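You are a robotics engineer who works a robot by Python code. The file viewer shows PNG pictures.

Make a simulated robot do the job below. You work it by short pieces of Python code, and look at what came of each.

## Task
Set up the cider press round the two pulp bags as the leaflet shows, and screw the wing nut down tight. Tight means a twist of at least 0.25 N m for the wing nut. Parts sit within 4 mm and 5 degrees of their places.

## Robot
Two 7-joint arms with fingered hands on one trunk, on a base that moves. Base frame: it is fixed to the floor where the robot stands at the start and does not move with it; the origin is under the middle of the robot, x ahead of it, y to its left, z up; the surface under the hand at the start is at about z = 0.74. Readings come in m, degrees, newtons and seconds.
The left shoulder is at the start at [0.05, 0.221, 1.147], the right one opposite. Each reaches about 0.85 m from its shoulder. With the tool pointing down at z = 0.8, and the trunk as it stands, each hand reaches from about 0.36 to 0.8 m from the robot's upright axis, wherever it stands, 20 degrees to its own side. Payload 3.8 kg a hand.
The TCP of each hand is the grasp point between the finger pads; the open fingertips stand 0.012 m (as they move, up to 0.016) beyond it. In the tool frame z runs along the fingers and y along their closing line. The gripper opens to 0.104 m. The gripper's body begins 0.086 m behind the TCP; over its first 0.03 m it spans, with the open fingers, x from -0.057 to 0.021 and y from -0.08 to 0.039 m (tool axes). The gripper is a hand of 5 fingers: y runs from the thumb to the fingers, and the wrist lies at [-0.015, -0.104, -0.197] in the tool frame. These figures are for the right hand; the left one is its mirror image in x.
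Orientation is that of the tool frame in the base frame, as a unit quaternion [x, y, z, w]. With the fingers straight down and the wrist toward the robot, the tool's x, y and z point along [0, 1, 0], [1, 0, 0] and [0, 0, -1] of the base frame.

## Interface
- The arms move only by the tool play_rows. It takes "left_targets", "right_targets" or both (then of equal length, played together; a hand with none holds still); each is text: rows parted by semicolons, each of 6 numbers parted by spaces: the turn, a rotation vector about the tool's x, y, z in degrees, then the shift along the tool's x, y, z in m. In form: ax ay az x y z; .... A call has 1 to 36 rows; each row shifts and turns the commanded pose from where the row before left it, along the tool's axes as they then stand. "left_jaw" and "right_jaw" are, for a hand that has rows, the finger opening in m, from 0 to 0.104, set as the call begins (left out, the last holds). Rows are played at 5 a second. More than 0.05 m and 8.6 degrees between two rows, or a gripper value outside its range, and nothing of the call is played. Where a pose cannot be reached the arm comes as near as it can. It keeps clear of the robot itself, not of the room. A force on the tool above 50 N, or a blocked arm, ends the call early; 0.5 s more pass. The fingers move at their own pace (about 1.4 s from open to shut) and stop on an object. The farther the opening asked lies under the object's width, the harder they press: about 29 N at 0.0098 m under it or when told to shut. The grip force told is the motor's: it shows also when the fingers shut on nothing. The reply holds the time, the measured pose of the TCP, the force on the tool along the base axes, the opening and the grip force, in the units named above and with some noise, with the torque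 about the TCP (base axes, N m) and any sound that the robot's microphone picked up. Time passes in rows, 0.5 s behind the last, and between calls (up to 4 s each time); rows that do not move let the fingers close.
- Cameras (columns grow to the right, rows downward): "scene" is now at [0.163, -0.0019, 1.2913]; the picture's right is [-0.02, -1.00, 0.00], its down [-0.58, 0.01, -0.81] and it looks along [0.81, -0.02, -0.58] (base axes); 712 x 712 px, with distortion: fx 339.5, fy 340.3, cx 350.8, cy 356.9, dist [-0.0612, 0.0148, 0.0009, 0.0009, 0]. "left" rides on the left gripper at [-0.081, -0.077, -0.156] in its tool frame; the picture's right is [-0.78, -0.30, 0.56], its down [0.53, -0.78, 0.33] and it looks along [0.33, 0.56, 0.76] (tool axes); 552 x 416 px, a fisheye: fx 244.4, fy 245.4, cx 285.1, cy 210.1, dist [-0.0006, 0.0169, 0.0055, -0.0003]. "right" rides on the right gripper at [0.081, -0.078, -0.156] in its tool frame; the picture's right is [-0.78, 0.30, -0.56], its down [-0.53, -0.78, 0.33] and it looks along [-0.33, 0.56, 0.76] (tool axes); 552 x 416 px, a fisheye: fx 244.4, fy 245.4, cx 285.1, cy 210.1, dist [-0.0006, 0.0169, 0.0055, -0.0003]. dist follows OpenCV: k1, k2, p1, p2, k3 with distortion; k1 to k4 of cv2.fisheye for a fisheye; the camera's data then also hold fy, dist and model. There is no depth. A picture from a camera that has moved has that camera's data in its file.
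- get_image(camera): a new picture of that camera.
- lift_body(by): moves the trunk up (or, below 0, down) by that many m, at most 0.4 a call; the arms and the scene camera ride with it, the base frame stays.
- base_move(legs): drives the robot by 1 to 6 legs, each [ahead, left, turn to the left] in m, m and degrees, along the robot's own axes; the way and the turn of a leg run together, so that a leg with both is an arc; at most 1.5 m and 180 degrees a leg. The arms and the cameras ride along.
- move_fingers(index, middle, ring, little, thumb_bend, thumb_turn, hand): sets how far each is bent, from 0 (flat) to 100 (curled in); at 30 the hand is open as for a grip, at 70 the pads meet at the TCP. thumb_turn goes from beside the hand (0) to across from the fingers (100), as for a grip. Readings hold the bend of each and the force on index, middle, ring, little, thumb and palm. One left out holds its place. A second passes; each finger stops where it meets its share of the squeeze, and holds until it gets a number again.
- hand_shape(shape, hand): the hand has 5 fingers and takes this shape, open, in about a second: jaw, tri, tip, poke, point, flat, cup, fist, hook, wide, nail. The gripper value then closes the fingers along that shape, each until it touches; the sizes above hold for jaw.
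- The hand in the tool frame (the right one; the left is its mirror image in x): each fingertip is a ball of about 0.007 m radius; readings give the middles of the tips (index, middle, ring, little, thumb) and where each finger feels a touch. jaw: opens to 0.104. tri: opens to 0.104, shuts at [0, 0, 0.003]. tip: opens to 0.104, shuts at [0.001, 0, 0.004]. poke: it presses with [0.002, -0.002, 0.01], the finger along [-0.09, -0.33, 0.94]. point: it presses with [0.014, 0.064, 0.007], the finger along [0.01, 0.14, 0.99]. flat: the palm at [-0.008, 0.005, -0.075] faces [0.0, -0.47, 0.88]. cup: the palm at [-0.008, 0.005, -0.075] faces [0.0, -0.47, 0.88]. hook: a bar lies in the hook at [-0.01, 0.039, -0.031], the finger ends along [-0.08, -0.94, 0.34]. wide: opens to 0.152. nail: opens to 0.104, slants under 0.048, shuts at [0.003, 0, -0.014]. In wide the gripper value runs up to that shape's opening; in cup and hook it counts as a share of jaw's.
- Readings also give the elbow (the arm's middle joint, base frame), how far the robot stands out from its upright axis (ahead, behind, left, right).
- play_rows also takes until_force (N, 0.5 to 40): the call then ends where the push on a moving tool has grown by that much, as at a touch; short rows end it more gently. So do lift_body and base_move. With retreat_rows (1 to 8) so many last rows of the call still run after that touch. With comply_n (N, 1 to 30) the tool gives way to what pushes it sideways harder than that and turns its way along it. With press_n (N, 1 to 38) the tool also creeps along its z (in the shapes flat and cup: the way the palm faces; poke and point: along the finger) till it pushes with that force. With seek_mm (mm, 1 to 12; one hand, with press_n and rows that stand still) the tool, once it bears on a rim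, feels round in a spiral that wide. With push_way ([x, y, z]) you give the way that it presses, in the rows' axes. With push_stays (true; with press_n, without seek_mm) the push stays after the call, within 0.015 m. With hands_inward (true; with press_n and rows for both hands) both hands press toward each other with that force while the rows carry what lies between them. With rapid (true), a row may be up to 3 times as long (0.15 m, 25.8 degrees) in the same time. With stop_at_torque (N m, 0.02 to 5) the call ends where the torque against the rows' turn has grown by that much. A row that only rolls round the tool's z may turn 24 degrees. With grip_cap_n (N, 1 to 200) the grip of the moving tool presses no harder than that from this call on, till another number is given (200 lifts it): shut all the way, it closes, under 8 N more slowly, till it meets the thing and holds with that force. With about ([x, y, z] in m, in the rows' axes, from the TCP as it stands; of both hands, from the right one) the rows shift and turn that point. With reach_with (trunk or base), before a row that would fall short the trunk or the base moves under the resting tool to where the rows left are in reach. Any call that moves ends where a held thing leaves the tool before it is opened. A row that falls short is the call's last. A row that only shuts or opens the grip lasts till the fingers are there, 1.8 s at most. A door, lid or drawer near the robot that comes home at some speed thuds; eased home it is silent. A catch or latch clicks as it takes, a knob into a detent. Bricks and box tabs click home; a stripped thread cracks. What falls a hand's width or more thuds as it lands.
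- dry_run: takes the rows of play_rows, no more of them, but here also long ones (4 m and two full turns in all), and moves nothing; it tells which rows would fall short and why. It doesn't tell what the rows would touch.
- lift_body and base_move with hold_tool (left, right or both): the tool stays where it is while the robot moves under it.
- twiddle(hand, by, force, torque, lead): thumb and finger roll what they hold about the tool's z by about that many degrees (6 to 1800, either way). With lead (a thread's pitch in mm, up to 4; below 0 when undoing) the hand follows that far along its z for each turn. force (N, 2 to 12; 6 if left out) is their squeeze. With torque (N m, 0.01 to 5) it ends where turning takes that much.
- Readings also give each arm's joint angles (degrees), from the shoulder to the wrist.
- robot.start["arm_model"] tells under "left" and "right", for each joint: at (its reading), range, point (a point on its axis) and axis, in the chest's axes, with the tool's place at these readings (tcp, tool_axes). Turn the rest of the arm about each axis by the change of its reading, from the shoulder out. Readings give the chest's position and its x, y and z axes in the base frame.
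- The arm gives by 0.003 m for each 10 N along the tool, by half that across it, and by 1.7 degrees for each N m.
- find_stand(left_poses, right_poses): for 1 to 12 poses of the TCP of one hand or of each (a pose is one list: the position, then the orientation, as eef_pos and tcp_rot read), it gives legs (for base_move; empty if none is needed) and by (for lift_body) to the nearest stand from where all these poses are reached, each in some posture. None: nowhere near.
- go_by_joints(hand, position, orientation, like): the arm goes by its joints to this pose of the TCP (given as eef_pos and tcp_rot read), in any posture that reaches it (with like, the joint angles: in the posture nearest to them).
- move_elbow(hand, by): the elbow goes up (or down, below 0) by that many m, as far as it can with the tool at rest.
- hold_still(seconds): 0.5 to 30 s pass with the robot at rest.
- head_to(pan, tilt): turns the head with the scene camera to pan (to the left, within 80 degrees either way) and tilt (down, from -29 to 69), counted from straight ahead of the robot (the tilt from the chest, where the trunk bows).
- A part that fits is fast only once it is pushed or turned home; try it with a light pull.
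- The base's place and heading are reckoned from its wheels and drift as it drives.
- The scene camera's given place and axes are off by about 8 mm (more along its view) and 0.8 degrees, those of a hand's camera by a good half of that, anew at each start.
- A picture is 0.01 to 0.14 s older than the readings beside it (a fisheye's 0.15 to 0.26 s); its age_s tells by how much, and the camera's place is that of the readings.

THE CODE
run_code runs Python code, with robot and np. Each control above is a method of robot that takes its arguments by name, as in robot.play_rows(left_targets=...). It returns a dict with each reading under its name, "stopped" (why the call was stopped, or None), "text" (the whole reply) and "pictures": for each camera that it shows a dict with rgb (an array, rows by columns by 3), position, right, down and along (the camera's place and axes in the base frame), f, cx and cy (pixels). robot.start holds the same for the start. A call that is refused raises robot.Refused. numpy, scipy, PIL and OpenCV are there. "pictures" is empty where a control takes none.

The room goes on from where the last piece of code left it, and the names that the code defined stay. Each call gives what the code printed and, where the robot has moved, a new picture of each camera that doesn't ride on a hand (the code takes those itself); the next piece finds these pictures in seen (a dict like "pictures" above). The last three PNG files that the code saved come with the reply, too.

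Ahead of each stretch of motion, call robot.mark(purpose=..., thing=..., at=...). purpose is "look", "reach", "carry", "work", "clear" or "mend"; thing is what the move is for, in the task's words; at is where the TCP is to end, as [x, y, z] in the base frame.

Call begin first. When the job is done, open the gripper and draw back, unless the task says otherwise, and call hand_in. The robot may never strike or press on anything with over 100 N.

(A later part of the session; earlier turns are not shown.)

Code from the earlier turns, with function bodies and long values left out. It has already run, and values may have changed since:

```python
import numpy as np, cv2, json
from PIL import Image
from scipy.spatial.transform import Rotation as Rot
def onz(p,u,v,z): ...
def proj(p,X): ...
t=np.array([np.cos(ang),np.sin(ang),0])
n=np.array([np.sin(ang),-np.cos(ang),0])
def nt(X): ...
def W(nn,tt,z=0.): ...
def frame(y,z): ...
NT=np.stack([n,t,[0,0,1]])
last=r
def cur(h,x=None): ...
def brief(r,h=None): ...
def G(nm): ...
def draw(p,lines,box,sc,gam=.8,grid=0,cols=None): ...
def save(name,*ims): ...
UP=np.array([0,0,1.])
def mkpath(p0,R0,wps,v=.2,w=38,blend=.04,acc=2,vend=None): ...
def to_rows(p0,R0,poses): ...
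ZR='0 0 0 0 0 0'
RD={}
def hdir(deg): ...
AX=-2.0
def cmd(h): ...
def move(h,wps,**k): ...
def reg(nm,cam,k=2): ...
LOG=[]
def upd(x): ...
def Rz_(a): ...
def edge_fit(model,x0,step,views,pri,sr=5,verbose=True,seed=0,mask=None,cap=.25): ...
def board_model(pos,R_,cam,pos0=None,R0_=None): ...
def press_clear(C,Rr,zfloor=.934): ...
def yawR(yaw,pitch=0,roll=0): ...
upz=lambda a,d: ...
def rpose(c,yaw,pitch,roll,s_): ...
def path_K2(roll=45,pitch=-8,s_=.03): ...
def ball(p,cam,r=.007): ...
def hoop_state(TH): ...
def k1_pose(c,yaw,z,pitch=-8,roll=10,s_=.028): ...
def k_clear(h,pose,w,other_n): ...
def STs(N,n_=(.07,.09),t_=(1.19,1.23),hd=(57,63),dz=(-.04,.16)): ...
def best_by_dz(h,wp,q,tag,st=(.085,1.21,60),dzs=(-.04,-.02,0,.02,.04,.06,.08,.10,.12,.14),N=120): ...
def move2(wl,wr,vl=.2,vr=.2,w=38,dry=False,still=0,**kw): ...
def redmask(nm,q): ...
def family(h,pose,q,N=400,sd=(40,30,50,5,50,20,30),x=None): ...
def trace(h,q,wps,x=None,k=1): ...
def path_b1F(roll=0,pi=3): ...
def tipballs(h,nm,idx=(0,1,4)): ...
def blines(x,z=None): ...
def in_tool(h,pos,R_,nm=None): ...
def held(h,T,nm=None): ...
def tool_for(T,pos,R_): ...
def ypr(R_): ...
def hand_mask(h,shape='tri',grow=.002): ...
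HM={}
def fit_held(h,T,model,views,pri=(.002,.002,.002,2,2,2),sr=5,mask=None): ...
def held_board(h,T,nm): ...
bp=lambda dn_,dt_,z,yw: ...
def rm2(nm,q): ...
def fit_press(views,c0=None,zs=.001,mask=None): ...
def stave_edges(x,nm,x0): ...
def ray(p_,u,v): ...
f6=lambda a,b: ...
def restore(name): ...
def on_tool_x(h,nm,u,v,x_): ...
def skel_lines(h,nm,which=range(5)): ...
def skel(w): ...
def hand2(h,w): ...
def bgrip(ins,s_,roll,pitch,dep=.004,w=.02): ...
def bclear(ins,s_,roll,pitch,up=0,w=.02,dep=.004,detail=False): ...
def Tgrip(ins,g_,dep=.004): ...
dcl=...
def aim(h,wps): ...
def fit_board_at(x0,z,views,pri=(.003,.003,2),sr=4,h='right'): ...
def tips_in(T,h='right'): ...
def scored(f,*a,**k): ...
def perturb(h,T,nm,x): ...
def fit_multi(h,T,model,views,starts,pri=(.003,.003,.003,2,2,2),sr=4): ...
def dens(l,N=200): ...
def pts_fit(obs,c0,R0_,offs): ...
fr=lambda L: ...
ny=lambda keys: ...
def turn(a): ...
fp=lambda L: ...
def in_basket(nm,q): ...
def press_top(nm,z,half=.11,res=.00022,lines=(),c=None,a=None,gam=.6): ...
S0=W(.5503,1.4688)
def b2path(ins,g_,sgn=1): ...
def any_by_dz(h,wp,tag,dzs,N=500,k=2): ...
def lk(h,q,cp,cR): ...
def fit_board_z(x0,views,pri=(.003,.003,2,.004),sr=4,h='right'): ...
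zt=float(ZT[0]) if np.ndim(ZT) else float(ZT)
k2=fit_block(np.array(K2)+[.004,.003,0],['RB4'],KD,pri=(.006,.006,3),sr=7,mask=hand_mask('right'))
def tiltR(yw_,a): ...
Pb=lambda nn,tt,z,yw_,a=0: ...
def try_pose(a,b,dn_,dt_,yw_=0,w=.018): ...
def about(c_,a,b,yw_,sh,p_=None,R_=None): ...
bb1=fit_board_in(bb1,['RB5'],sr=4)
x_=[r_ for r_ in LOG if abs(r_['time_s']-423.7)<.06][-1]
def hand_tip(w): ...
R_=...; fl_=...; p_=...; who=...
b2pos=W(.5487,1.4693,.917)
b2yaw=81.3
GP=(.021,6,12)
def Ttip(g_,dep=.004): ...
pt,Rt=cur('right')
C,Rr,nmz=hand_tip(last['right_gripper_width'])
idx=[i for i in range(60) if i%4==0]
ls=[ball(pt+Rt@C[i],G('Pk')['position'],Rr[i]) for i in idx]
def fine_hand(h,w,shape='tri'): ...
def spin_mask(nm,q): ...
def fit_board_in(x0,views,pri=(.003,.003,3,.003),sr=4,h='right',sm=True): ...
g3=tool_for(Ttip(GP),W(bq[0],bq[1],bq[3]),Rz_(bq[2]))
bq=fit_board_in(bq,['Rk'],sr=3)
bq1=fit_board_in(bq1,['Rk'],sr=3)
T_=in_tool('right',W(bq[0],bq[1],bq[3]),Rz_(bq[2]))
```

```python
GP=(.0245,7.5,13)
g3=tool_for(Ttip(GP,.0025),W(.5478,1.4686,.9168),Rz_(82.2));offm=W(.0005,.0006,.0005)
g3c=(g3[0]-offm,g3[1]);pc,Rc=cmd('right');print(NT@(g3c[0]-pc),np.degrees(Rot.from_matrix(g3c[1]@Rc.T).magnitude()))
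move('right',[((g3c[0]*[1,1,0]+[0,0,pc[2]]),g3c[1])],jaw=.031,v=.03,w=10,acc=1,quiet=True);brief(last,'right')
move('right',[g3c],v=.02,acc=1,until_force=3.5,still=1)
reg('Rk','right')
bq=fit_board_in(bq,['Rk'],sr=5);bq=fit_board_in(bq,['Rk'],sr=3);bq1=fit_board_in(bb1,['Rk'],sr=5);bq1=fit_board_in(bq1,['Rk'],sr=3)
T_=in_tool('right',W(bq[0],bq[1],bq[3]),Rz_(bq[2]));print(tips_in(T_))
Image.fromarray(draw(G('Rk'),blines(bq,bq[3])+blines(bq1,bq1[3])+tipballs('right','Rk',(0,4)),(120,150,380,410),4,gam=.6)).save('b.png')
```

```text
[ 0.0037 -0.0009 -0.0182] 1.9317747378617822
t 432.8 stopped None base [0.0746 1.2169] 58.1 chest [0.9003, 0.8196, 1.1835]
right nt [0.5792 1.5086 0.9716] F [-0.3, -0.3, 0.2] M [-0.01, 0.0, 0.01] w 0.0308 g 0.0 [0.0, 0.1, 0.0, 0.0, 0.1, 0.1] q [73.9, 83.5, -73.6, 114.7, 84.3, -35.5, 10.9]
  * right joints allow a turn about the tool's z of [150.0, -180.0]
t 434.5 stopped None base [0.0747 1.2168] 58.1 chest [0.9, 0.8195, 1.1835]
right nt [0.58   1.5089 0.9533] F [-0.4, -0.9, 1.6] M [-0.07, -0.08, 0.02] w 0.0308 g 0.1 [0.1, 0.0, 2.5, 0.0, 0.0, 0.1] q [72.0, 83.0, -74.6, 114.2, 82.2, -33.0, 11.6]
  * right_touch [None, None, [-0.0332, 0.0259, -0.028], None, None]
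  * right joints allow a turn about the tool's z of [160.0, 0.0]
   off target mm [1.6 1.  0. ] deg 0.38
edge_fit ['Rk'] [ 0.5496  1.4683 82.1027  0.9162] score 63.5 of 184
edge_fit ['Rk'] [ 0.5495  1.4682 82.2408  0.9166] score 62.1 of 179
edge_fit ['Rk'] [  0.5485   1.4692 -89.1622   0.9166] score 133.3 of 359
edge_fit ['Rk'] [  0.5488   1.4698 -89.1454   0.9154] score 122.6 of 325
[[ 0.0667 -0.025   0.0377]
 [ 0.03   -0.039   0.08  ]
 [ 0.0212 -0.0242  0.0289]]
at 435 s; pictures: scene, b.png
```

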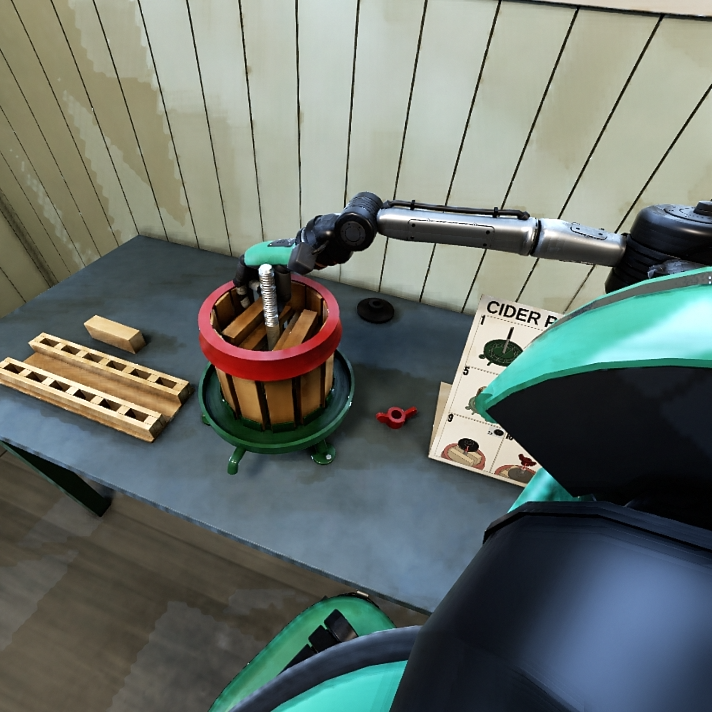

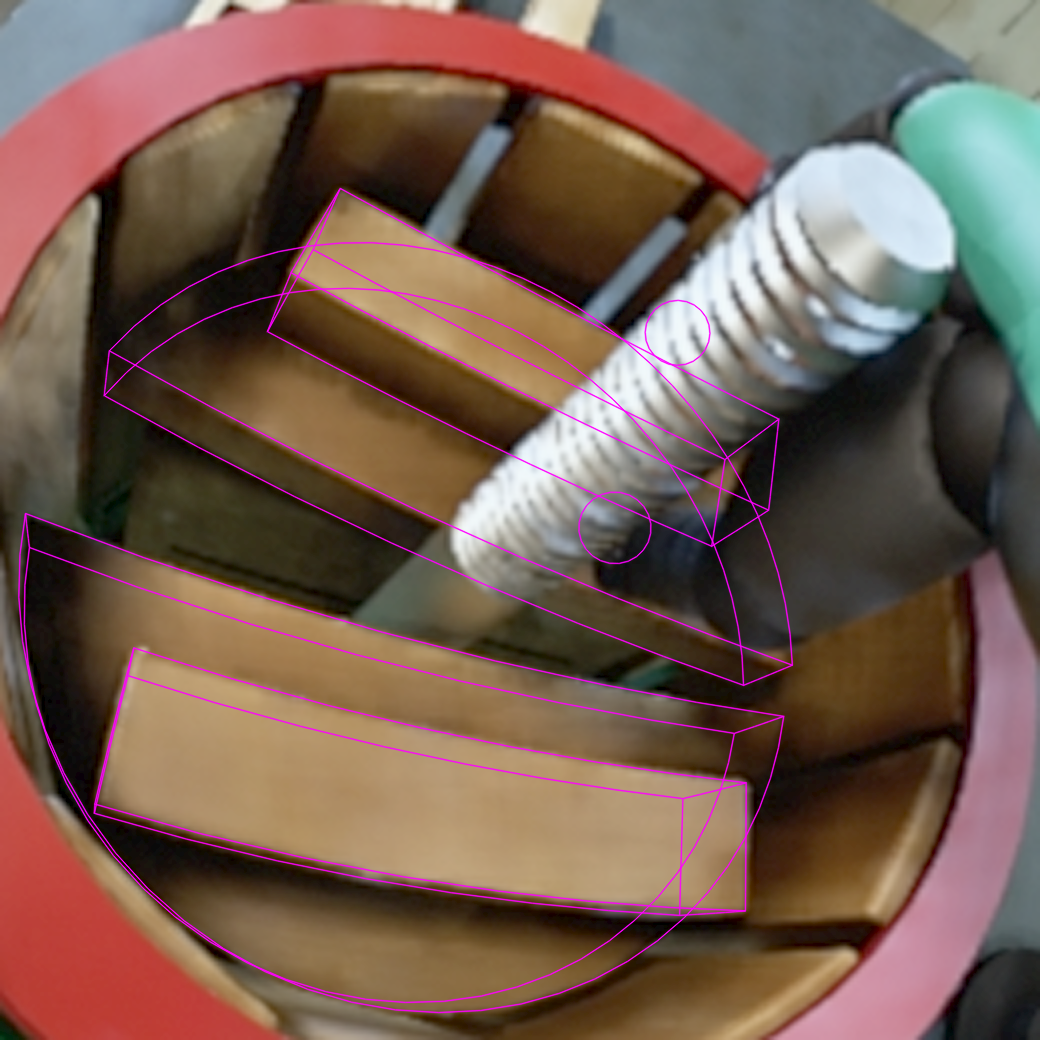

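```python
print('spindle top in Rk',nt(onz(G('Rk'),120+885/4-.5,150+205/4-.5,1.054)).round(4))
upd(robot.play_rows(right_targets=';'.join([ZR]*2),right_jaw=0.,grip_cap_n=10));brief(last,'right')
if min(last['right_finger forces'][4],last['right_finger forces'][0])<6: upd(robot.play_rows(right_targets=ZR));brief(last,'right')
pc,Rc=cmd('right');c_=W(.5500,1.4690)
move('right',[about(c_,0,0,3,.0003*t),about(c_,0,0,6,.0006*t)],v=.02,w=10,acc=1,until_force=6,still=1)
reg('Rk','right')
bq=fit_board_in(np.array(bq)+[0,0,3,0],['Rk'],sr=8);bq=fit_board_in(bq,['Rk'],sr=3);bq1=fit_board_in(bb1,['Rk'],sr=5);bq1=fit_board_in(bq1,['Rk'],sr=3)
Image.fromarray(draw(G('Rk'),blines(bq,bq[3])+blines(bq1,bq1[3])+tipballs('right','Rk',(0,4)),(120,150,380,410),4,gam=.6)).save('b.png')
```

```text
spindle top in Rk [0.5485 1.4684 1.054 ]
t 436.0 stopped None base [0.0747 1.2168] 58.1 chest [0.9001, 0.8196, 1.1835]
right nt [0.5781 1.5093 0.9537] F [0.0, 0.3, 1.2] M [-0.07, 0.02, 0.0] w 0.0215 g 4.7 [4.0, 0.0, 0.0, 0.0, 3.6, 0.0] q [72.0, 82.9, -74.6, 114.1, 82.3, -33.1, 11.5]
  * left_mean force [-0.05, 0.0, 0.21]
  * right_mean force [-0.66, 0.18, 1.73]
  * right_touch [[0.0009, 0.0119, 0.0029], None, None, None, [0.0001, -0.0137, 0.0046]]
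  * right joints allow a turn about the tool's z of [160.0, 0.0]
t 436.4 stopped None base [0.0747 1.2168] 58.1 chest [0.9002, 0.8196, 1.1835]
right nt [0.5781 1.5094 0.9536] F [0.6, -0.2, 1.2] M [0.0, 0.01, 0.0] w 0.022 g 4.3 [3.9, 0.1, 0.1, 0.0, 3.4, 0.1] q [72.0, 82.9, -74.6, 114.1, 82.3, -33.1, 11.5]
  * left_mean force [-0.11, 0.29, -0.34]
  * right_mean force [1.02, 0.9, 0.66]
  * right_touch [[0.0014, 0.0116, 0.0029], None, None, None, [0.0004, -0.0123, 0.0043]]
  * right joints allow a turn about the tool's z of [160.0, 0.0]
t 437.8 stopped None base [0.0747 1.2168] 58.1 chest [0.9002, 0.8194, 1.1835]
right nt [0.5738 1.5106 0.9537] F [-0.3, -0.7, 0.9] M [-0.04, 0.04, -0.04] w 0.022 g 5.1 [4.2, 0.0, 0.1, 0.1, 4.5, 0.0] q [71.6, 81.9, -73.9, 111.6, 92.9, -33.6, -2.0]
  * right_touch [[0.0006, 0.0117, 0.0023], None, None, None, [-0.0002, -0.0128, 0.0044]]
  * right joints allow a turn about the tool's z of [160.0, -170.0]
   off target mm [-0.9 -0.8 -0.3] deg 0.17
edge_fit ['Rk'] [ 0.5452  1.4693 84.2469  0.9168] score 65.9 of 193
edge_fit ['Rk'] [ 0.545   1.4692 84.2392  0.9171] score 69.3 of 200
edge_fit ['Rk'] [  0.547    1.4694 -89.1452   0.9169] score 127.9 of 342
edge_fit ['Rk'] [  0.5473   1.4696 -88.9718   0.9165] score 110.4 of 294
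at 438 s; pictures: scene, b.png
```

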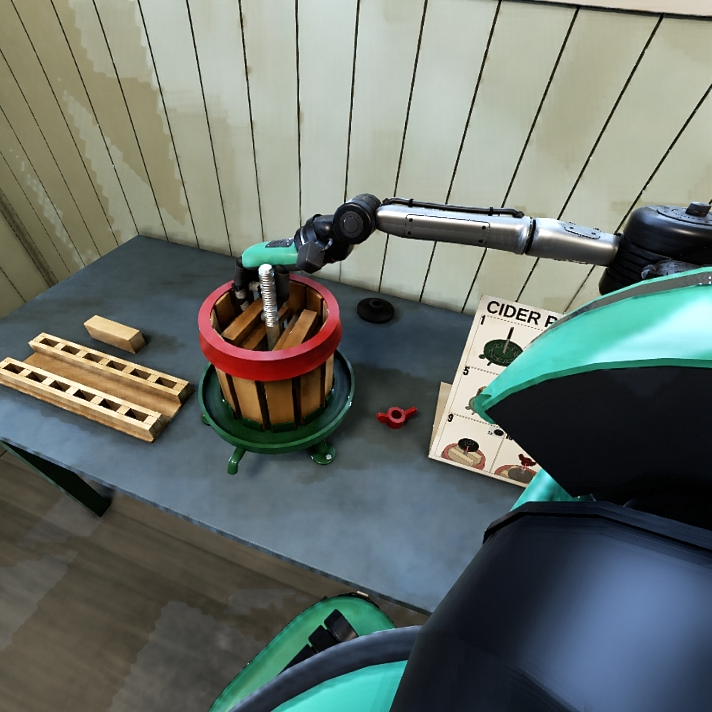

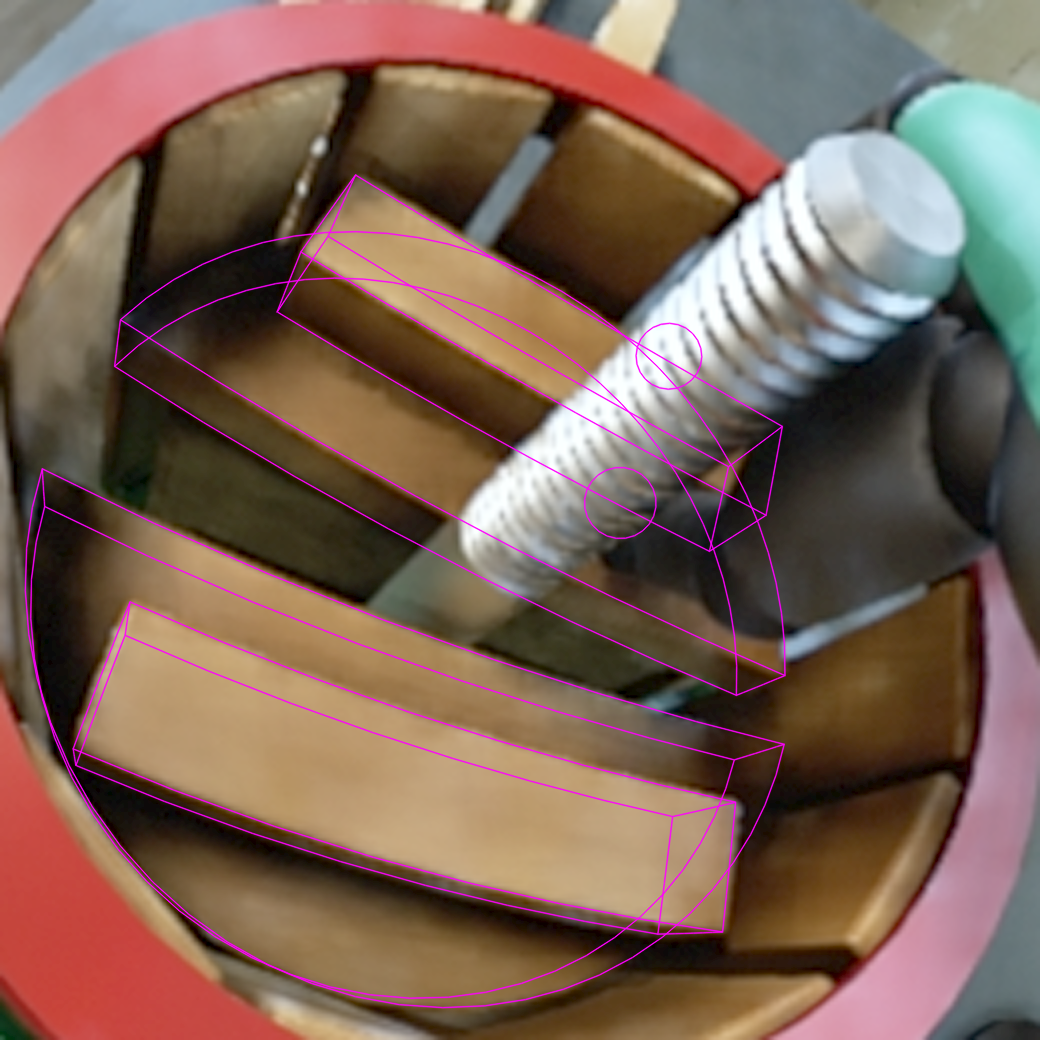

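```python
pc,Rc=cmd('right');c_=W(bq[0],bq[1])+hdir(bq[2])*.04
upd(robot.play_rows(right_targets=';'.join(to_rows(pc,Rc,mkpath(pc,Rc,[about(c_,0,0,3.5,.0012*n)],.02,6,acc=1))+[ZR]),right_jaw=0.,grip_cap_n=18));brief(last,'right')
reg('Rk','right');reg('Pk','scene')
bq=fit_board_in(np.array(bq)+[0,0,2,0],['Rk'],sr=8);bq=fit_board_in(bq,['Rk'],sr=3);bq1=fit_board_in(bq1,['Rk'],sr=5);bq1=fit_board_in(bq1,['Rk'],sr=3)
cR_=fit_press(['Rk'],zs=.003,mask=rm2)
Image.fromarray(draw(G('Rk'),blines(bq,bq[3])+blines(bq1,bq1[3])+tipballs('right','Rk',(0,4)),(120,150,380,410),4,gam=.6)).save('b.png')
```

```text
t 439.3 stopped None base [0.0747 1.2168] 58.1 chest [0.9, 0.8195, 1.1835]
right nt [0.5759 1.5114 0.9535] F [-1.2, 0.9, 0.9] M [-0.05, 0.0, -0.05] w 0.0209 g 12.8 [10.2, 0.1, 0.9, 0.0, 10.5, 0.0] q [71.5, 80.5, -73.1, 108.9, 98.9, -35.5, -9.9]
  * right_touch [[0.001, 0.0127, 0.0032], None, [-0.0335, 0.0209, -0.0315], None, [-0.0003, -0.0125, 0.0027]]
  * right joints allow a turn about the tool's z of [170.0, -160.0]
edge_fit ['Rk'] [ 0.5475  1.4688 86.0946  0.9182] score 67.0 of 193
edge_fit ['Rk'] [ 0.5484  1.4692 86.0968  0.9172] score 66.9 of 190
edge_fit ['Rk'] [  0.5483   1.4686 -89.065    0.9162] score 123.6 of 326
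edge_fit ['Rk'] [  0.5482   1.4685 -89.0449   0.9163] score 119.2 of 314
edge_fit ['Rk'] [0.0007 0.0003 0.0003] score 121.2 of 318
 hoop [0.551  1.4691 0.9833]
at 439 s; pictures: scene, b.png
```

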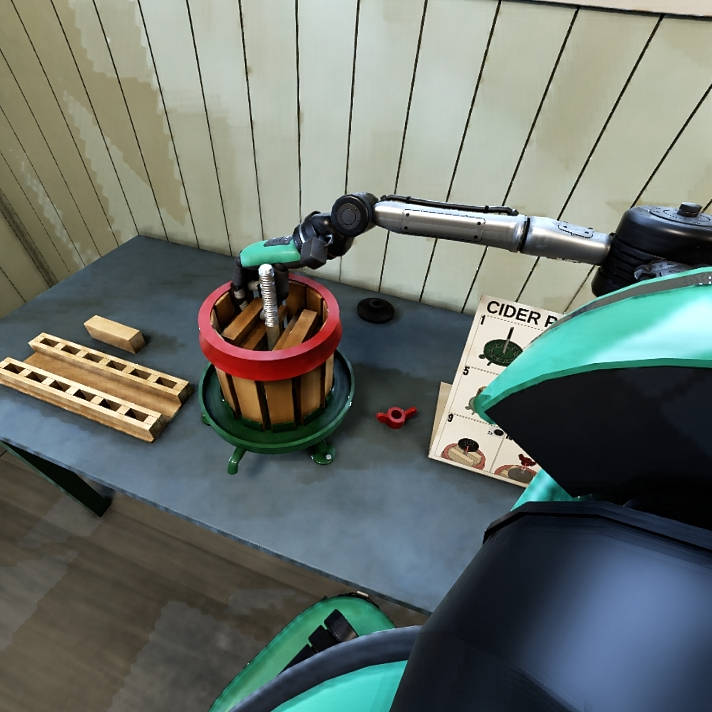

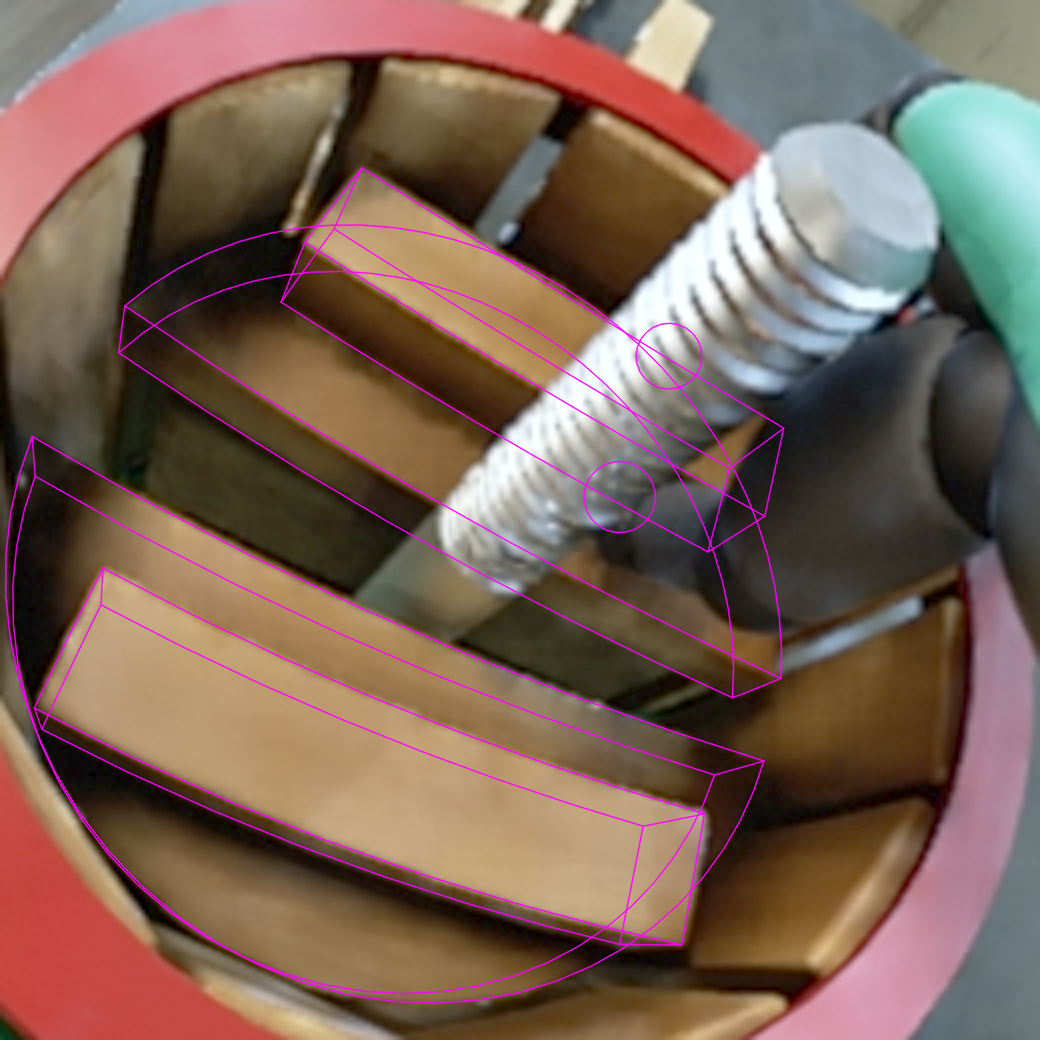

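```python
def Ttip2(ins,g_,dep=.004):
    s_,roll,pitch=g_;R0=frame([-1 if ins=='f' else 1,0,0],[0,0,-1]);R_=R0@Rot.from_euler('y',roll,degrees=True).as_matrix()@Rot.from_euler('x',-pitch,degrees=True).as_matrix()
    T_=np.array([[.001,.0178,.004],[0,-.0182,.003]])@R_.T;p_=np.array([.0444,0,0])-R0[:,0]*s_-T_.mean(0)*[1,1,0]+[0,0,.0397-dep-T_[:,2].max()];return (-R_.T@p_,R_.T)
_ht=hand_tip
def hand_tip(w):
    C,Rr,nz=_ht(w);return np.vstack([C,[[.006,-.028,-.078],[.006,-.03,-.064],[-.029,.021,-.034],[-.044,.014,-.042]]]),np.r_[Rr,[.015,.012,.0085,.008]],nz+['bulge','bulge','ringP','litP']
g4=tool_for(Ttip2('f',(.026,8,-11),.003),W(bq1[0],bq1[1],bq1[3]),Rz_(bq1[2]-1.5))
pm,Rm=cur('right');mid=(W(.585,1.468,.985),yawR(89,0,-9))
path=[(pm+.028*UP+.002*n,Rm),mid,upz(g4,.022),g4]
C,Rr,nmz=hand_tip(.031);SPn=W(.5495,1.4690)
for p_,R_ in mkpath(pm,Rm,path,.06,25,acc=1):
    a,b,_=press_clear(C@R_.T+p_-SPn,Rr);print(round(a.min()*1e3,1),nmz[a.argmin()],round(b.min()*1e3,1),nmz[b.argmin()],round((C@R_.T+p_)[:,2].min()-.007,3),end=' | ')
trace('right',last['right_joint angles'],[cur('right')]+path)
```

```text
-0.7 idx1 7.1 bulge 0.944 | 0.9 idx0 8.0 bulge 0.956 | 5.6 idx0 9.2 bulge 0.966 | 13.6 idx0 12.5 bulge 0.969 | 21.2 idx0 15.9 th0 0.971 | 24.8 ringP 21.2 th0 0.973 | 24.3 ringP 21.8 idx0 0.973 | 20.5 th0 15.3 idx0 0.969 | 13.2 th0 10.6 idx2 0.966 | 5.0 th0 5.8 idx2 0.962 | -1.7 th0 4.1 idx2 0.955 | -5.3 th1 4.1 idx2 0.943 | -6.6 th1 4.1 idx2 0.938 | [0.578 1.511 0.982] [ 74.  81. -71. 109. 100. -39.  -9.] {'err': 0.0, 'leaf': 0.137, 'press': 0.101, 'table': 0.31, 'mg': 34.628, 'dq': 3.677}
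[0.585 1.468 0.985] [ 77.  82. -70. 108. 100. -56.  -6.] {'err': 0.0, 'leaf': 0.14, 'press': 0.116, 'table': 0.319, 'mg': 35.039, 'dq': 8.453}
[0.575 1.425 0.974] [ 79.  83. -71. 111.  98. -67.  -4.] {'err': 0.0, 'leaf': 0.144, 'press': 0.131, 'table': 0.323, 'mg': 33.381, 'dq': 5.723}
[0.575 1.425 0.952] [ 77.  83. -72. 111.  97. -64.  -4.] {'err': 0.0, 'leaf': 0.143, 'press': 0.115, 'table': 0.322, 'mg': 33.468, 'dq': 3.139}
at 439 s; pictures: none, as the robot has not moved
```

```python
bpos=W(bq1[0],bq1[1],bq1[3]);Rb1=Rz_(bq1[2])
def push_pose(s_,roll,pitch,w,gap,dep=.004):
    R0=frame([-1,0,0],[0,0,-1]);R_=R0@Rot.from_euler('y',roll,degrees=True).as_matrix()@Rot.from_euler('x',-pitch,degrees=True).as_matrix()
    tipc=np.array([.0328-.007-gap,0,.0397-dep])-R0[:,0]*s_;p_=tipc-R_@[.0005,w/2+.007,.004];return (bpos+Rb1@p_,Rb1@R_)
res=[]
for s_ in (.028,.032,.036,.04):
  for ro in (-4,0,4,8):
    for pi in (-15,-20,-25):
      for w_ in (.02,.026,.031):
        v=[];C,Rr,nmz=hand_tip(w_)
        for gap in (.003,-.0035):
            p_,R_=push_pose(s_,ro,pi,w_,gap);Xw=C@R_.T+p_;a,b,_=press_clear(Xw-SPn,Rr);v+=[a.min(),b.min()];who=(nmz[a.argmin()],nmz[b.argmin()])
            if gap>0:
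                Xb=(Xw-bpos)@Rb1;th=[i for i,k_ in enumerate(nmz) if not k_.startswith('idx')];dcl=(np.linalg.norm(np.maximum(0,abs(Xb-[.0444,0,.029])-[.0116,.052,.0107]),axis=1)-Rr)[th].min()
        res.append((min(min(v),dcl-.002),s_,ro,pi,w_,np.round(np.array(v+[dcl])*1e3,1).tolist(),who))
res.sort(reverse=True)
for r_ in res[:8]: print(*r_[1:])
```

```text
0.032 4 -25 0.02 [2.6, 6.4, 2.2, 5.5, 4.6] ('litP', 'palm')
0.028 4 -25 0.02 [5.3, 2.4, 4.4, 1.8, 4.6] ('th0', 'palm')
0.036 0 -25 0.02 [4.9, 3.5, 1.7, 3.1, 4.7] ('th0', 'palm')
0.036 4 -25 0.02 [1.0, 10.3, 0.7, 9.3, 4.6] ('th0', 'palm')
0.028 8 -25 0.02 [1.1, 6.2, 0.4, 5.6, 4.5] ('litP', 'idx2')
0.04 -4 -25 0.02 [6.2, 0.7, 0.8, 0.3, 4.7] ('th0', 'palm')
0.028 4 -25 0.026 [5.9, 2.2, 0.2, 1.0, 7.6] ('th0', 'palm')
0.032 4 -20 0.02 [3.4, 5.5, -0.1, 4.2, 1.8] ('th1', 'palm')
at 439 s; pictures: none, as the robot has not moved
```

```python
pc,Rc=cmd('right')
ps=[(pc,Rc)]*2+mkpath(pc,Rc,[(pc+.026*UP+.001*n,Rc)],.05,acc=1)
upd(robot.play_rows(right_targets=';'.join(to_rows(pc,Rc,ps)),right_jaw=.03,grip_cap_n=12));brief(last,'right')
g5=push_pose(.033,3,-25,.02,.007)
robot.mark(purpose='mend',thing='half-board 1',at=[float(v) for v in g5[0]])
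path=[(W(.587,1.468,.987),yawR(90,-6,-7)),upz(g5,.02)];pm,Rm=cur('right');C,Rr,nmz=hand_tip(.024)
cl=[min(v_.min() for v_ in press_clear(C@R_.T+p_-SPn,Rr)[:2]) for p_,R_ in mkpath(pm,Rm,path+[g5],.06,25,acc=1)];print(np.round(cl,4))
if min(cl)>0:
    move('right',aim('right',path),jaw=.02,v=.07,w=30,acc=1,quiet=True)
    move('right',aim('right',[g5]),v=.025,acc=1,until_force=3.5,still=1)
    reg('Rk','right')
    bq=fit_board_in(bq,['Rk'],sr=6);bq=fit_board_in(bq,['Rk'],sr=3);bq1=fit_board_in(bq1,['Rk'],sr=6);bq1=fit_board_in(bq1,['Rk'],sr=3)
    T_=in_tool('right',W(bq1[0],bq1[1],bq1[3]),Rz_(bq1[2]));print(tips_in(T_))
    Image.fromarray(draw(G('Rk'),blines(bq,bq[3])+blines(bq1,bq1[3])+tipballs('right','Rk',(0,4)),(120,60,380,320),4,gam=.6)).save('b.png')
```

```text
t 441.6 stopped None base [0.0747 1.2168] 58.1 chest [0.9004, 0.8215, 1.1824]
right nt [0.5752 1.5127 0.9792] F [-0.3, 0.1, 0.2] M [-0.04, 0.02, 0.05] w 0.0304 g 0.0 [0.0, 0.0, 0.0, 0.0, 0.0, 0.0] q [80.8, 81.4, -78.6, 109.5, 100.8, -38.3, -8.9]
  * right joints allow a turn about the tool's z of [170.0, -160.0]
[0.0075 0.0113 0.0161 0.0213 0.0221 0.0188 0.0166 0.0128 0.0102 0.0067 0.0033]
t 445.2 stopped None base [0.0747 1.2168] 58.1 chest [0.9003, 0.8215, 1.1824]
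right nt [0.5826 1.4355 0.9604] F [0.0, -0.1, 1.1] M [-0.01, -0.02, 0.0] w 0.0194 g 0.1 [0.0, 0.0, 0.1, 0.0, 0.4, 0.1] q [87.2, 70.6, -78.5, 102.1, 91.4, -81.6, -1.6]
  * right_touch [None, None, None, None, [0.0003, -0.0148, 0.0098]]
  * right joints allow a turn about the tool's z of [160.0, -90.0]
   off target mm [ 0.7 -0.1 -1.1] deg 0.31
Traceback (most recent call last):
  File "code269", line 12, in <module>
    bq=fit_board_in(bq,['Rk'],sr=6);bq=fit_board_in(bq,['Rk'],sr=3);bq1=fit_board_in(bq1,['Rk'],sr=6);bq1=fit_board_in(bq1,['Rk'],sr=3)
  File "code263", line 10, in fit_board_in
    return edge_fit(lambda x,nm,x0:board_model(W(x[0],x[1],x[3]),Rz_(x[2]),G(nm)['position'],W(x0[0],x0[1],x0[3]),Rz_(x0[2])),x0,[.001,.001,1,.001],views,pri,sr,mask=lambda nm,q:hm(nm,q) and in_basket(nm,q) and (not sm or spin_mask(nm,q)))
  File "code151", line 36, in edge_fit
    S=score(Z);Z=Z[np.argsort(-S)[:150]];best=Z[0];sb=S.max();Z=np.vstack([Z,np.repeat(Z,20,0)+rng.normal(0,1,(3000,len(x0)))*sg]);sg=sg*.65
  File "code151", line 32, in score
    k=np.clip((Z@J.T+sr)*4,0,8*sr-.001);k0=k.astype(int);fr=k-k0
               ~^~~~
ValueError: matmul: Input operand 1 has a mismatch in its core dimension 0, with gufunc signature (n?,k),(k,m?)->(n?,m?) (size 0 is different from 4)
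at 445 s; pictures: scene
```

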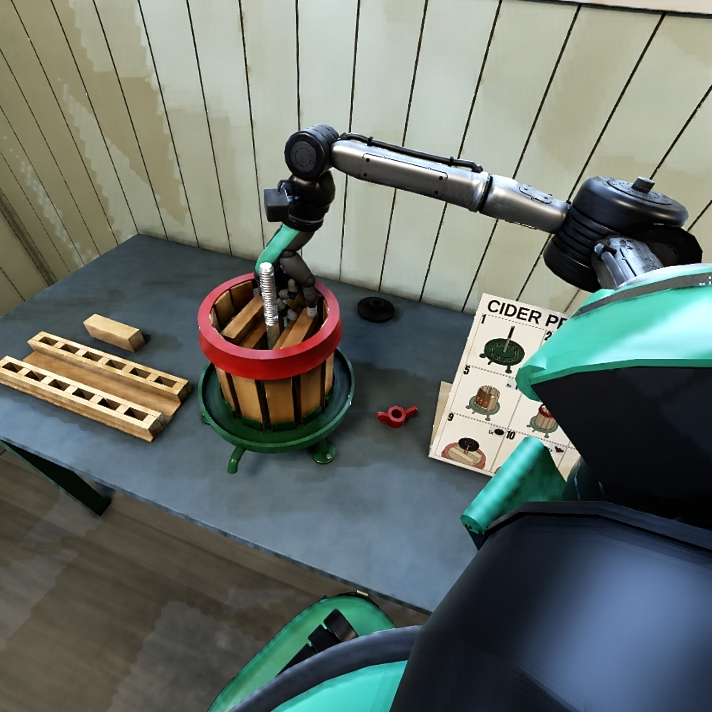

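```python
try:
    bq1=fit_board_in(bq1,['Rk'],sr=6);bq1=fit_board_in(bq1,['Rk'],sr=3)
    T_=in_tool('right',W(bq1[0],bq1[1],bq1[3]),Rz_(bq1[2]));print(tips_in(T_))
except Exception as e_: print(e_)
Image.fromarray(draw(G('Rk'),blines(bq,bq[3])+blines(bq1,bq1[3])+tipballs('right','Rk',(0,4)),(120,40,420,340),3,gam=.6)).save('b.png')
```

```text
matmul: Input operand 1 has a mismatch in its core dimension 0, with gufunc signature (n?,k),(k,m?)->(n?,m?) (size 0 is different from 4)
at 445 s; pictures: b.png
```

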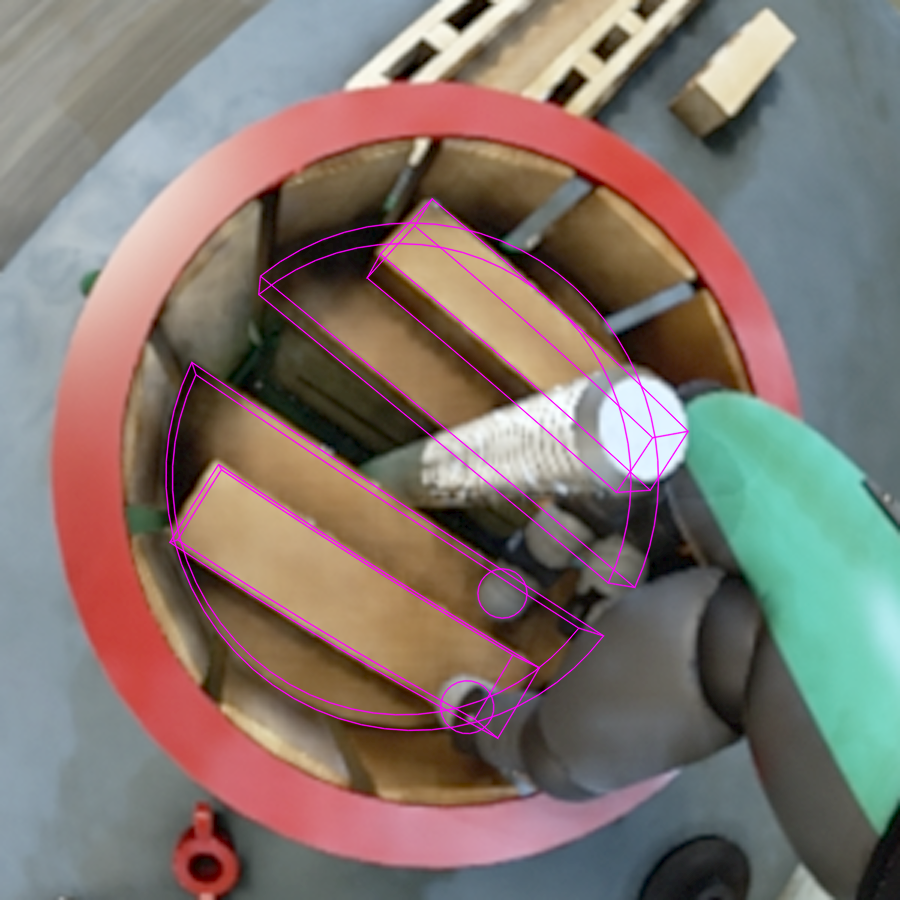

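```python
def hand_mask(h,shape='tri',grow=.002):
    def m(nm,q):
        if nm not in HM:
            pt,Rt=cur(h,RD[nm]);C,Rr=fine_hand(h,max(RD[nm][h+'_gripper_width'],.014),shape);k=C[:,2]>-.14;C=C[k]@Rt.T+pt;Rr=Rr[k];p_=G(nm);uv=proj(p_,C);d=np.linalg.norm(C-p_['position'],axis=1);HM[nm]=(uv,(Rr+grow)/d*p_['f'])
        uv,r_=HM[nm];H_,W_=G(nm)['rgb'].shape[:2]
        return 3<q[0]<W_-3 and 3<q[1]<H_-3 and (np.linalg.norm(uv-q,axis=1)>r_).all()
    return m
def both(show=True):
    global bq,bq1
    for sr in (6,3): bq=scored(fit_board_in,bq,['Rk'],sr=sr)[0];bq1=scored(fit_board_in,bq1,['Rk'],sr=sr)[0]
    print('board 1',bq1.round(4),'board 2',bq.round(4))
both();T_=in_tool('right',W(bq1[0],bq1[1],bq1[3]),Rz_(bq1[2]));tp_=tips_in(T_);print(tp_)
gap=.0328-.007-tp_[0,0];print('gap',gap)
pc,Rc=cmd('right');stp=float(np.clip(gap,0,.008))+.0015
move('right',[(pc+hdir(bq1[2])*stp+.001*UP,Rc)],v=.012,acc=1,until_force=4,still=1)
reg('Rk','right');both();T_=in_tool('right',W(bq1[0],bq1[1],bq1[3]),Rz_(bq1[2]));print(tips_in(T_))
Image.fromarray(draw(G('Rk'),blines(bq,bq[3])+blines(bq1,bq1[3])+tipballs('right','Rk',(0,4)),(120,40,420,340),3,gam=.6)).save('b.png')
```

```text
board 1 [  0.5469   1.4691 -89.536    0.915 ] board 2 [ 0.5478  1.4696 86.2912  0.9155]
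[[0.0202 0.0345 0.0348]
 [0.0172 0.0465 0.0893]
 [0.0521 0.0369 0.0501]]
gap 0.005600000000000004
t 446.4 stopped None base [0.0747 1.2168] 58.1 chest [0.9004, 0.8215, 1.1824]
right nt [0.5823 1.4287 0.9629] F [-0.2, 0.3, 0.2] M [-0.02, 0.0, -0.01] w 0.0195 g 0.2 [0.4, 0.0, 0.1, 0.0, 0.0, 0.0] q [87.1, 72.2, -78.2, 103.8, 91.7, -81.6, -1.6]
  * right_touch [[-0.0002, 0.0111, 0.0068], None, None, None, None]
  * right joints allow a turn about the tool's z of [160.0, -100.0]
   off target mm [0.4 0.3 0.3] deg 0.28
board 1 [  0.5486   1.4685 -90.4606   0.9161] board 2 [ 0.5489  1.471  87.1763  0.9158]
[[0.0259 0.0328 0.0361]
 [0.0227 0.0448 0.0907]
 [0.0578 0.0357 0.0515]]
at 446 s; pictures: scene, b.png
```

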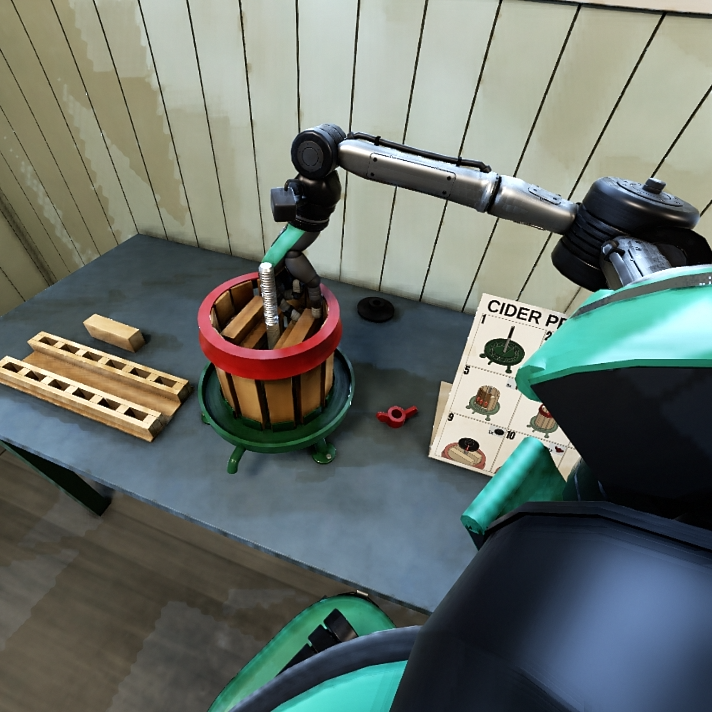

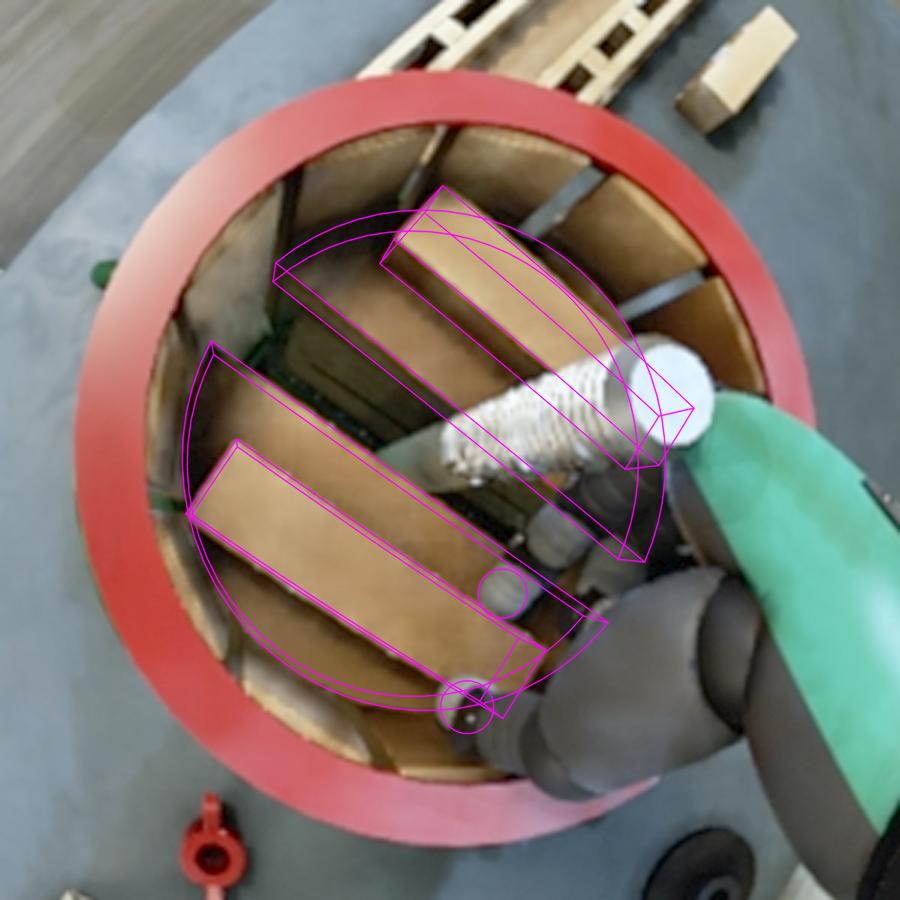

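```python
K2=k2.copy();SPn=W(.5495,1.4695)
def kpose(c,yaw,z,pitch=0,roll=0,s_=0): return rpose(c*[1,1,0]+[0,0,z],yaw,pitch,roll,s_)
Kc=W(K2[0],K2[1]);Kp=SPn+hdir(AX)*.0295
def pathW(y0,y1,pitch=0,roll=0):
    a=kpose(Kc,y0,zt+.03,pitch,roll);b=kpose(Kp,y1,.987,pitch,roll);dy=y1-y0
    return [upz(a,.06),a,upz(a,.05),kpose(W(.85,1.2),y0+dy*.15,.88,pitch,roll),kpose(W(.80,1.34),y0+dy*.5,.98,pitch,roll),kpose(W(.68,1.46),y0+dy*.9,1.06,pitch,roll),upz(b,.05),b,upz(b,.1)]
for tag,wp in (('ends -98 -> 87',pathW(K2[2]-90,AX+90,0,5)),('ends -98 -> 87, roll 15',pathW(K2[2]-90,AX+90,0,15)),('ends pitch -10',pathW(K2[2]-90,AX+90,-10,8)),('ends 82',pathW(K2[2]+90,AX+90,0,0)),('width',path_K2(-8,-10,.026)),('width +',path_K2(8,-10,.026))):
    any_by_dz('right',wp,tag,(.06,.09,.12,.15),N=300)
```

```text
ends -98 -> 87
   0.06 0.029 [71.0, 87.0, -102.0, 59.0, 76.0, -80.0, 137.0] [101.0, 81.0, -84.0, 110.0, 99.0, -64.0, 1.0] {'err': 0.0, 'leaf': 0.029, 'press': 0.121, 'mg': 27.378, 'dq': 11.166}
   0.09 0.03 [65.0, 81.0, -103.0, 52.0, 79.0, -75.0, 136.0] [99.0, 81.0, -89.0, 109.0, 98.0, -59.0, -0.0] {'err': 0.0, 'leaf': 0.03, 'press': 0.122, 'mg': 31.849, 'dq': 12.288}
   0.12 0.021 [58.0, 73.0, -103.0, 42.0, 84.0, -72.0, 135.0] [98.0, 80.0, -95.0, 108.0, 97.0, -54.0, -1.0] {'err': 0.0, 'leaf': 0.021, 'press': 0.122, 'mg': 17.284, 'dq': 22.847}
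   0.15 -0.462 [46.0, 65.0, -89.0, 28.0, 81.0, -71.0, 130.0] [85.0, 79.0, -87.0, 106.0, 94.0, -51.0, -2.0] {'err': 0.026, 'leaf': 0.016, 'press': 0.122, 'mg': 9.014, 'dq': 23.616}
ends -98 -> 87, roll 15
   0.06 0.015 [74.0, 92.0, -106.0, 70.0, 67.0, -76.0, 151.0] [100.0, 80.0, -85.0, 103.0, 111.0, -64.0, -4.0] {'err': 0.0, 'leaf': 0.015, 'press': 0.116, 'mg': 18.695, 'dq': 12.435}
   0.09 0.017 [68.0, 86.0, -107.0, 64.0, 70.0, -71.0, 152.0] [97.0, 80.0, -89.0, 103.0, 110.0, -59.0, -6.0] {'err': 0.0, 'leaf': 0.017, 'press': 0.117, 'mg': 19.082, 'dq': 13.396}
   0.12 0.018 [65.0, 79.0, -112.0, 57.0, 75.0, -66.0, 152.0] [99.0, 78.0, -98.0, 101.0, 111.0, -54.0, -9.0] {'err': 0.0, 'leaf': 0.018, 'press': 0.118, 'mg': 19.135, 'dq': 14.546}
   0.15 0.012 [60.0, 72.0, -115.0, 48.0, 81.0, -62.0, 151.0] [103.0, 77.0, -108.0, 100.0, 113.0, -49.0, -12.0] {'err': 0.0, 'leaf': 0.012, 'press': 0.12, 'mg': 19.556, 'dq': 19.638}
ends pitch -10
   0.06 0.033 [75.0, 94.0, -105.0, 66.0, 79.0, -70.0, 137.0] [100.0, 73.0, -82.0, 101.0, 102.0, -75.0, 1.0] {'err': 0.0, 'leaf': 0.033, 'press': 0.126, 'mg': 34.403, 'dq': 9.567}
   0.09 0.037 [71.0, 89.0, -109.0, 61.0, 83.0, -65.0, 137.0] [100.0, 73.0, -89.0, 100.0, 102.0, -70.0, -1.0] {'err': 0.0, 'leaf': 0.037, 'press': 0.126, 'mg': 33.376, 'dq': 10.039}
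   0.12 0.038 [68.0, 82.0, -114.0, 53.0, 89.0, -61.0, 137.0] [103.0, 72.0, -99.0, 99.0, 103.0, -64.0, -2.0] {'err': 0.0, 'leaf': 0.038, 'press': 0.126, 'mg': 29.261, 'dq': 12.758}
   0.15 0.031 [62.0, 75.0, -118.0, 45.0, 98.0, -56.0, 134.0] [106.0, 71.0, -109.0, 98.0, 104.0, -58.0, -4.0] {'err': 0.0, 'leaf': 0.031, 'press': 0.126, 'mg': 21.548, 'dq': 21.152}
ends 82
   0.06 None
   0.09 None
   0.12 None
   0.15 None
width
   0.06 0.016 [6.0, 106.0, -51.0, 81.0, 97.0, -22.0, 59.0] [-33.0, 140.0, 35.0, 102.0, 95.0, -69.0, 110.0] {'err': 0.0, 'leaf': 0.016, 'press': 0.102, 'mg': 6.998, 'dq': 23.162}
   0.09 0.016 [75.0, 97.0, -108.0, 76.0, 79.0, -33.0, 60.0] [98.0, 55.0, -88.0, 102.0, 65.0, -95.0, 107.0] {'err': 0.001, 'leaf': 0.016, 'press': 0.102, 'mg': 16.57, 'dq': 34.194}
   0.12 0.016 [63.0, 91.0, -103.0, 71.0, 82.0, -27.0, 61.0] [93.0, 54.0, -89.0, 100.0, 63.0, -92.0, 108.0] {'err': 0.0, 'leaf': 0.016, 'press': 0.102, 'mg': 8.449, 'dq': 33.796}
   0.15 0.014 [57.0, 86.0, -102.0, 65.0, 85.0, -23.0, 60.0] [92.0, 53.0, -94.0, 99.0, 62.0, -87.0, 110.0] {'err': 0.002, 'leaf': 0.014, 'press': 0.102, 'mg': 6.826, 'dq': 38.226}
width +
   0.06 0.02 [92.0, 95.0, -112.0, 79.0, -115.0, 56.0, -118.0] [109.0, 44.0, -97.0, 88.0, -105.0, 107.0, -82.0] {'err': 0.0, 'leaf': 0.02, 'press': 0.108, 'mg': 8.239, 'dq': 9.768}
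   0.09 0.024 [89.0, 90.0, -118.0, 75.0, -113.0, 50.0, -115.0] [109.0, 42.0, -104.0, 87.0, -103.0, 101.0, -80.0] {'err': 0.0, 'leaf': 0.024, 'press': 0.108, 'mg': 14.164, 'dq': 10.431}
   0.12 0.025 [72.0, 85.0, -108.0, 69.0, 69.0, -46.0, 66.0] [98.0, 42.0, -96.0, 85.0, 70.0, -102.0, 99.0] {'err': 0.0, 'leaf': 0.025, 'press': 0.108, 'mg': 13.207, 'dq': 11.665}
   0.15 0.025 [74.0, 79.0, -118.0, 63.0, 73.0, -40.0, 68.0] [103.0, 40.0, -109.0, 84.0, 76.0, -93.0, 102.0] {'err': 0.0, 'leaf': 0.025, 'press': 0.108, 'mg': 19.979, 'dq': 19.152}
at 446 s; pictures: none, as the robot has not moved
```

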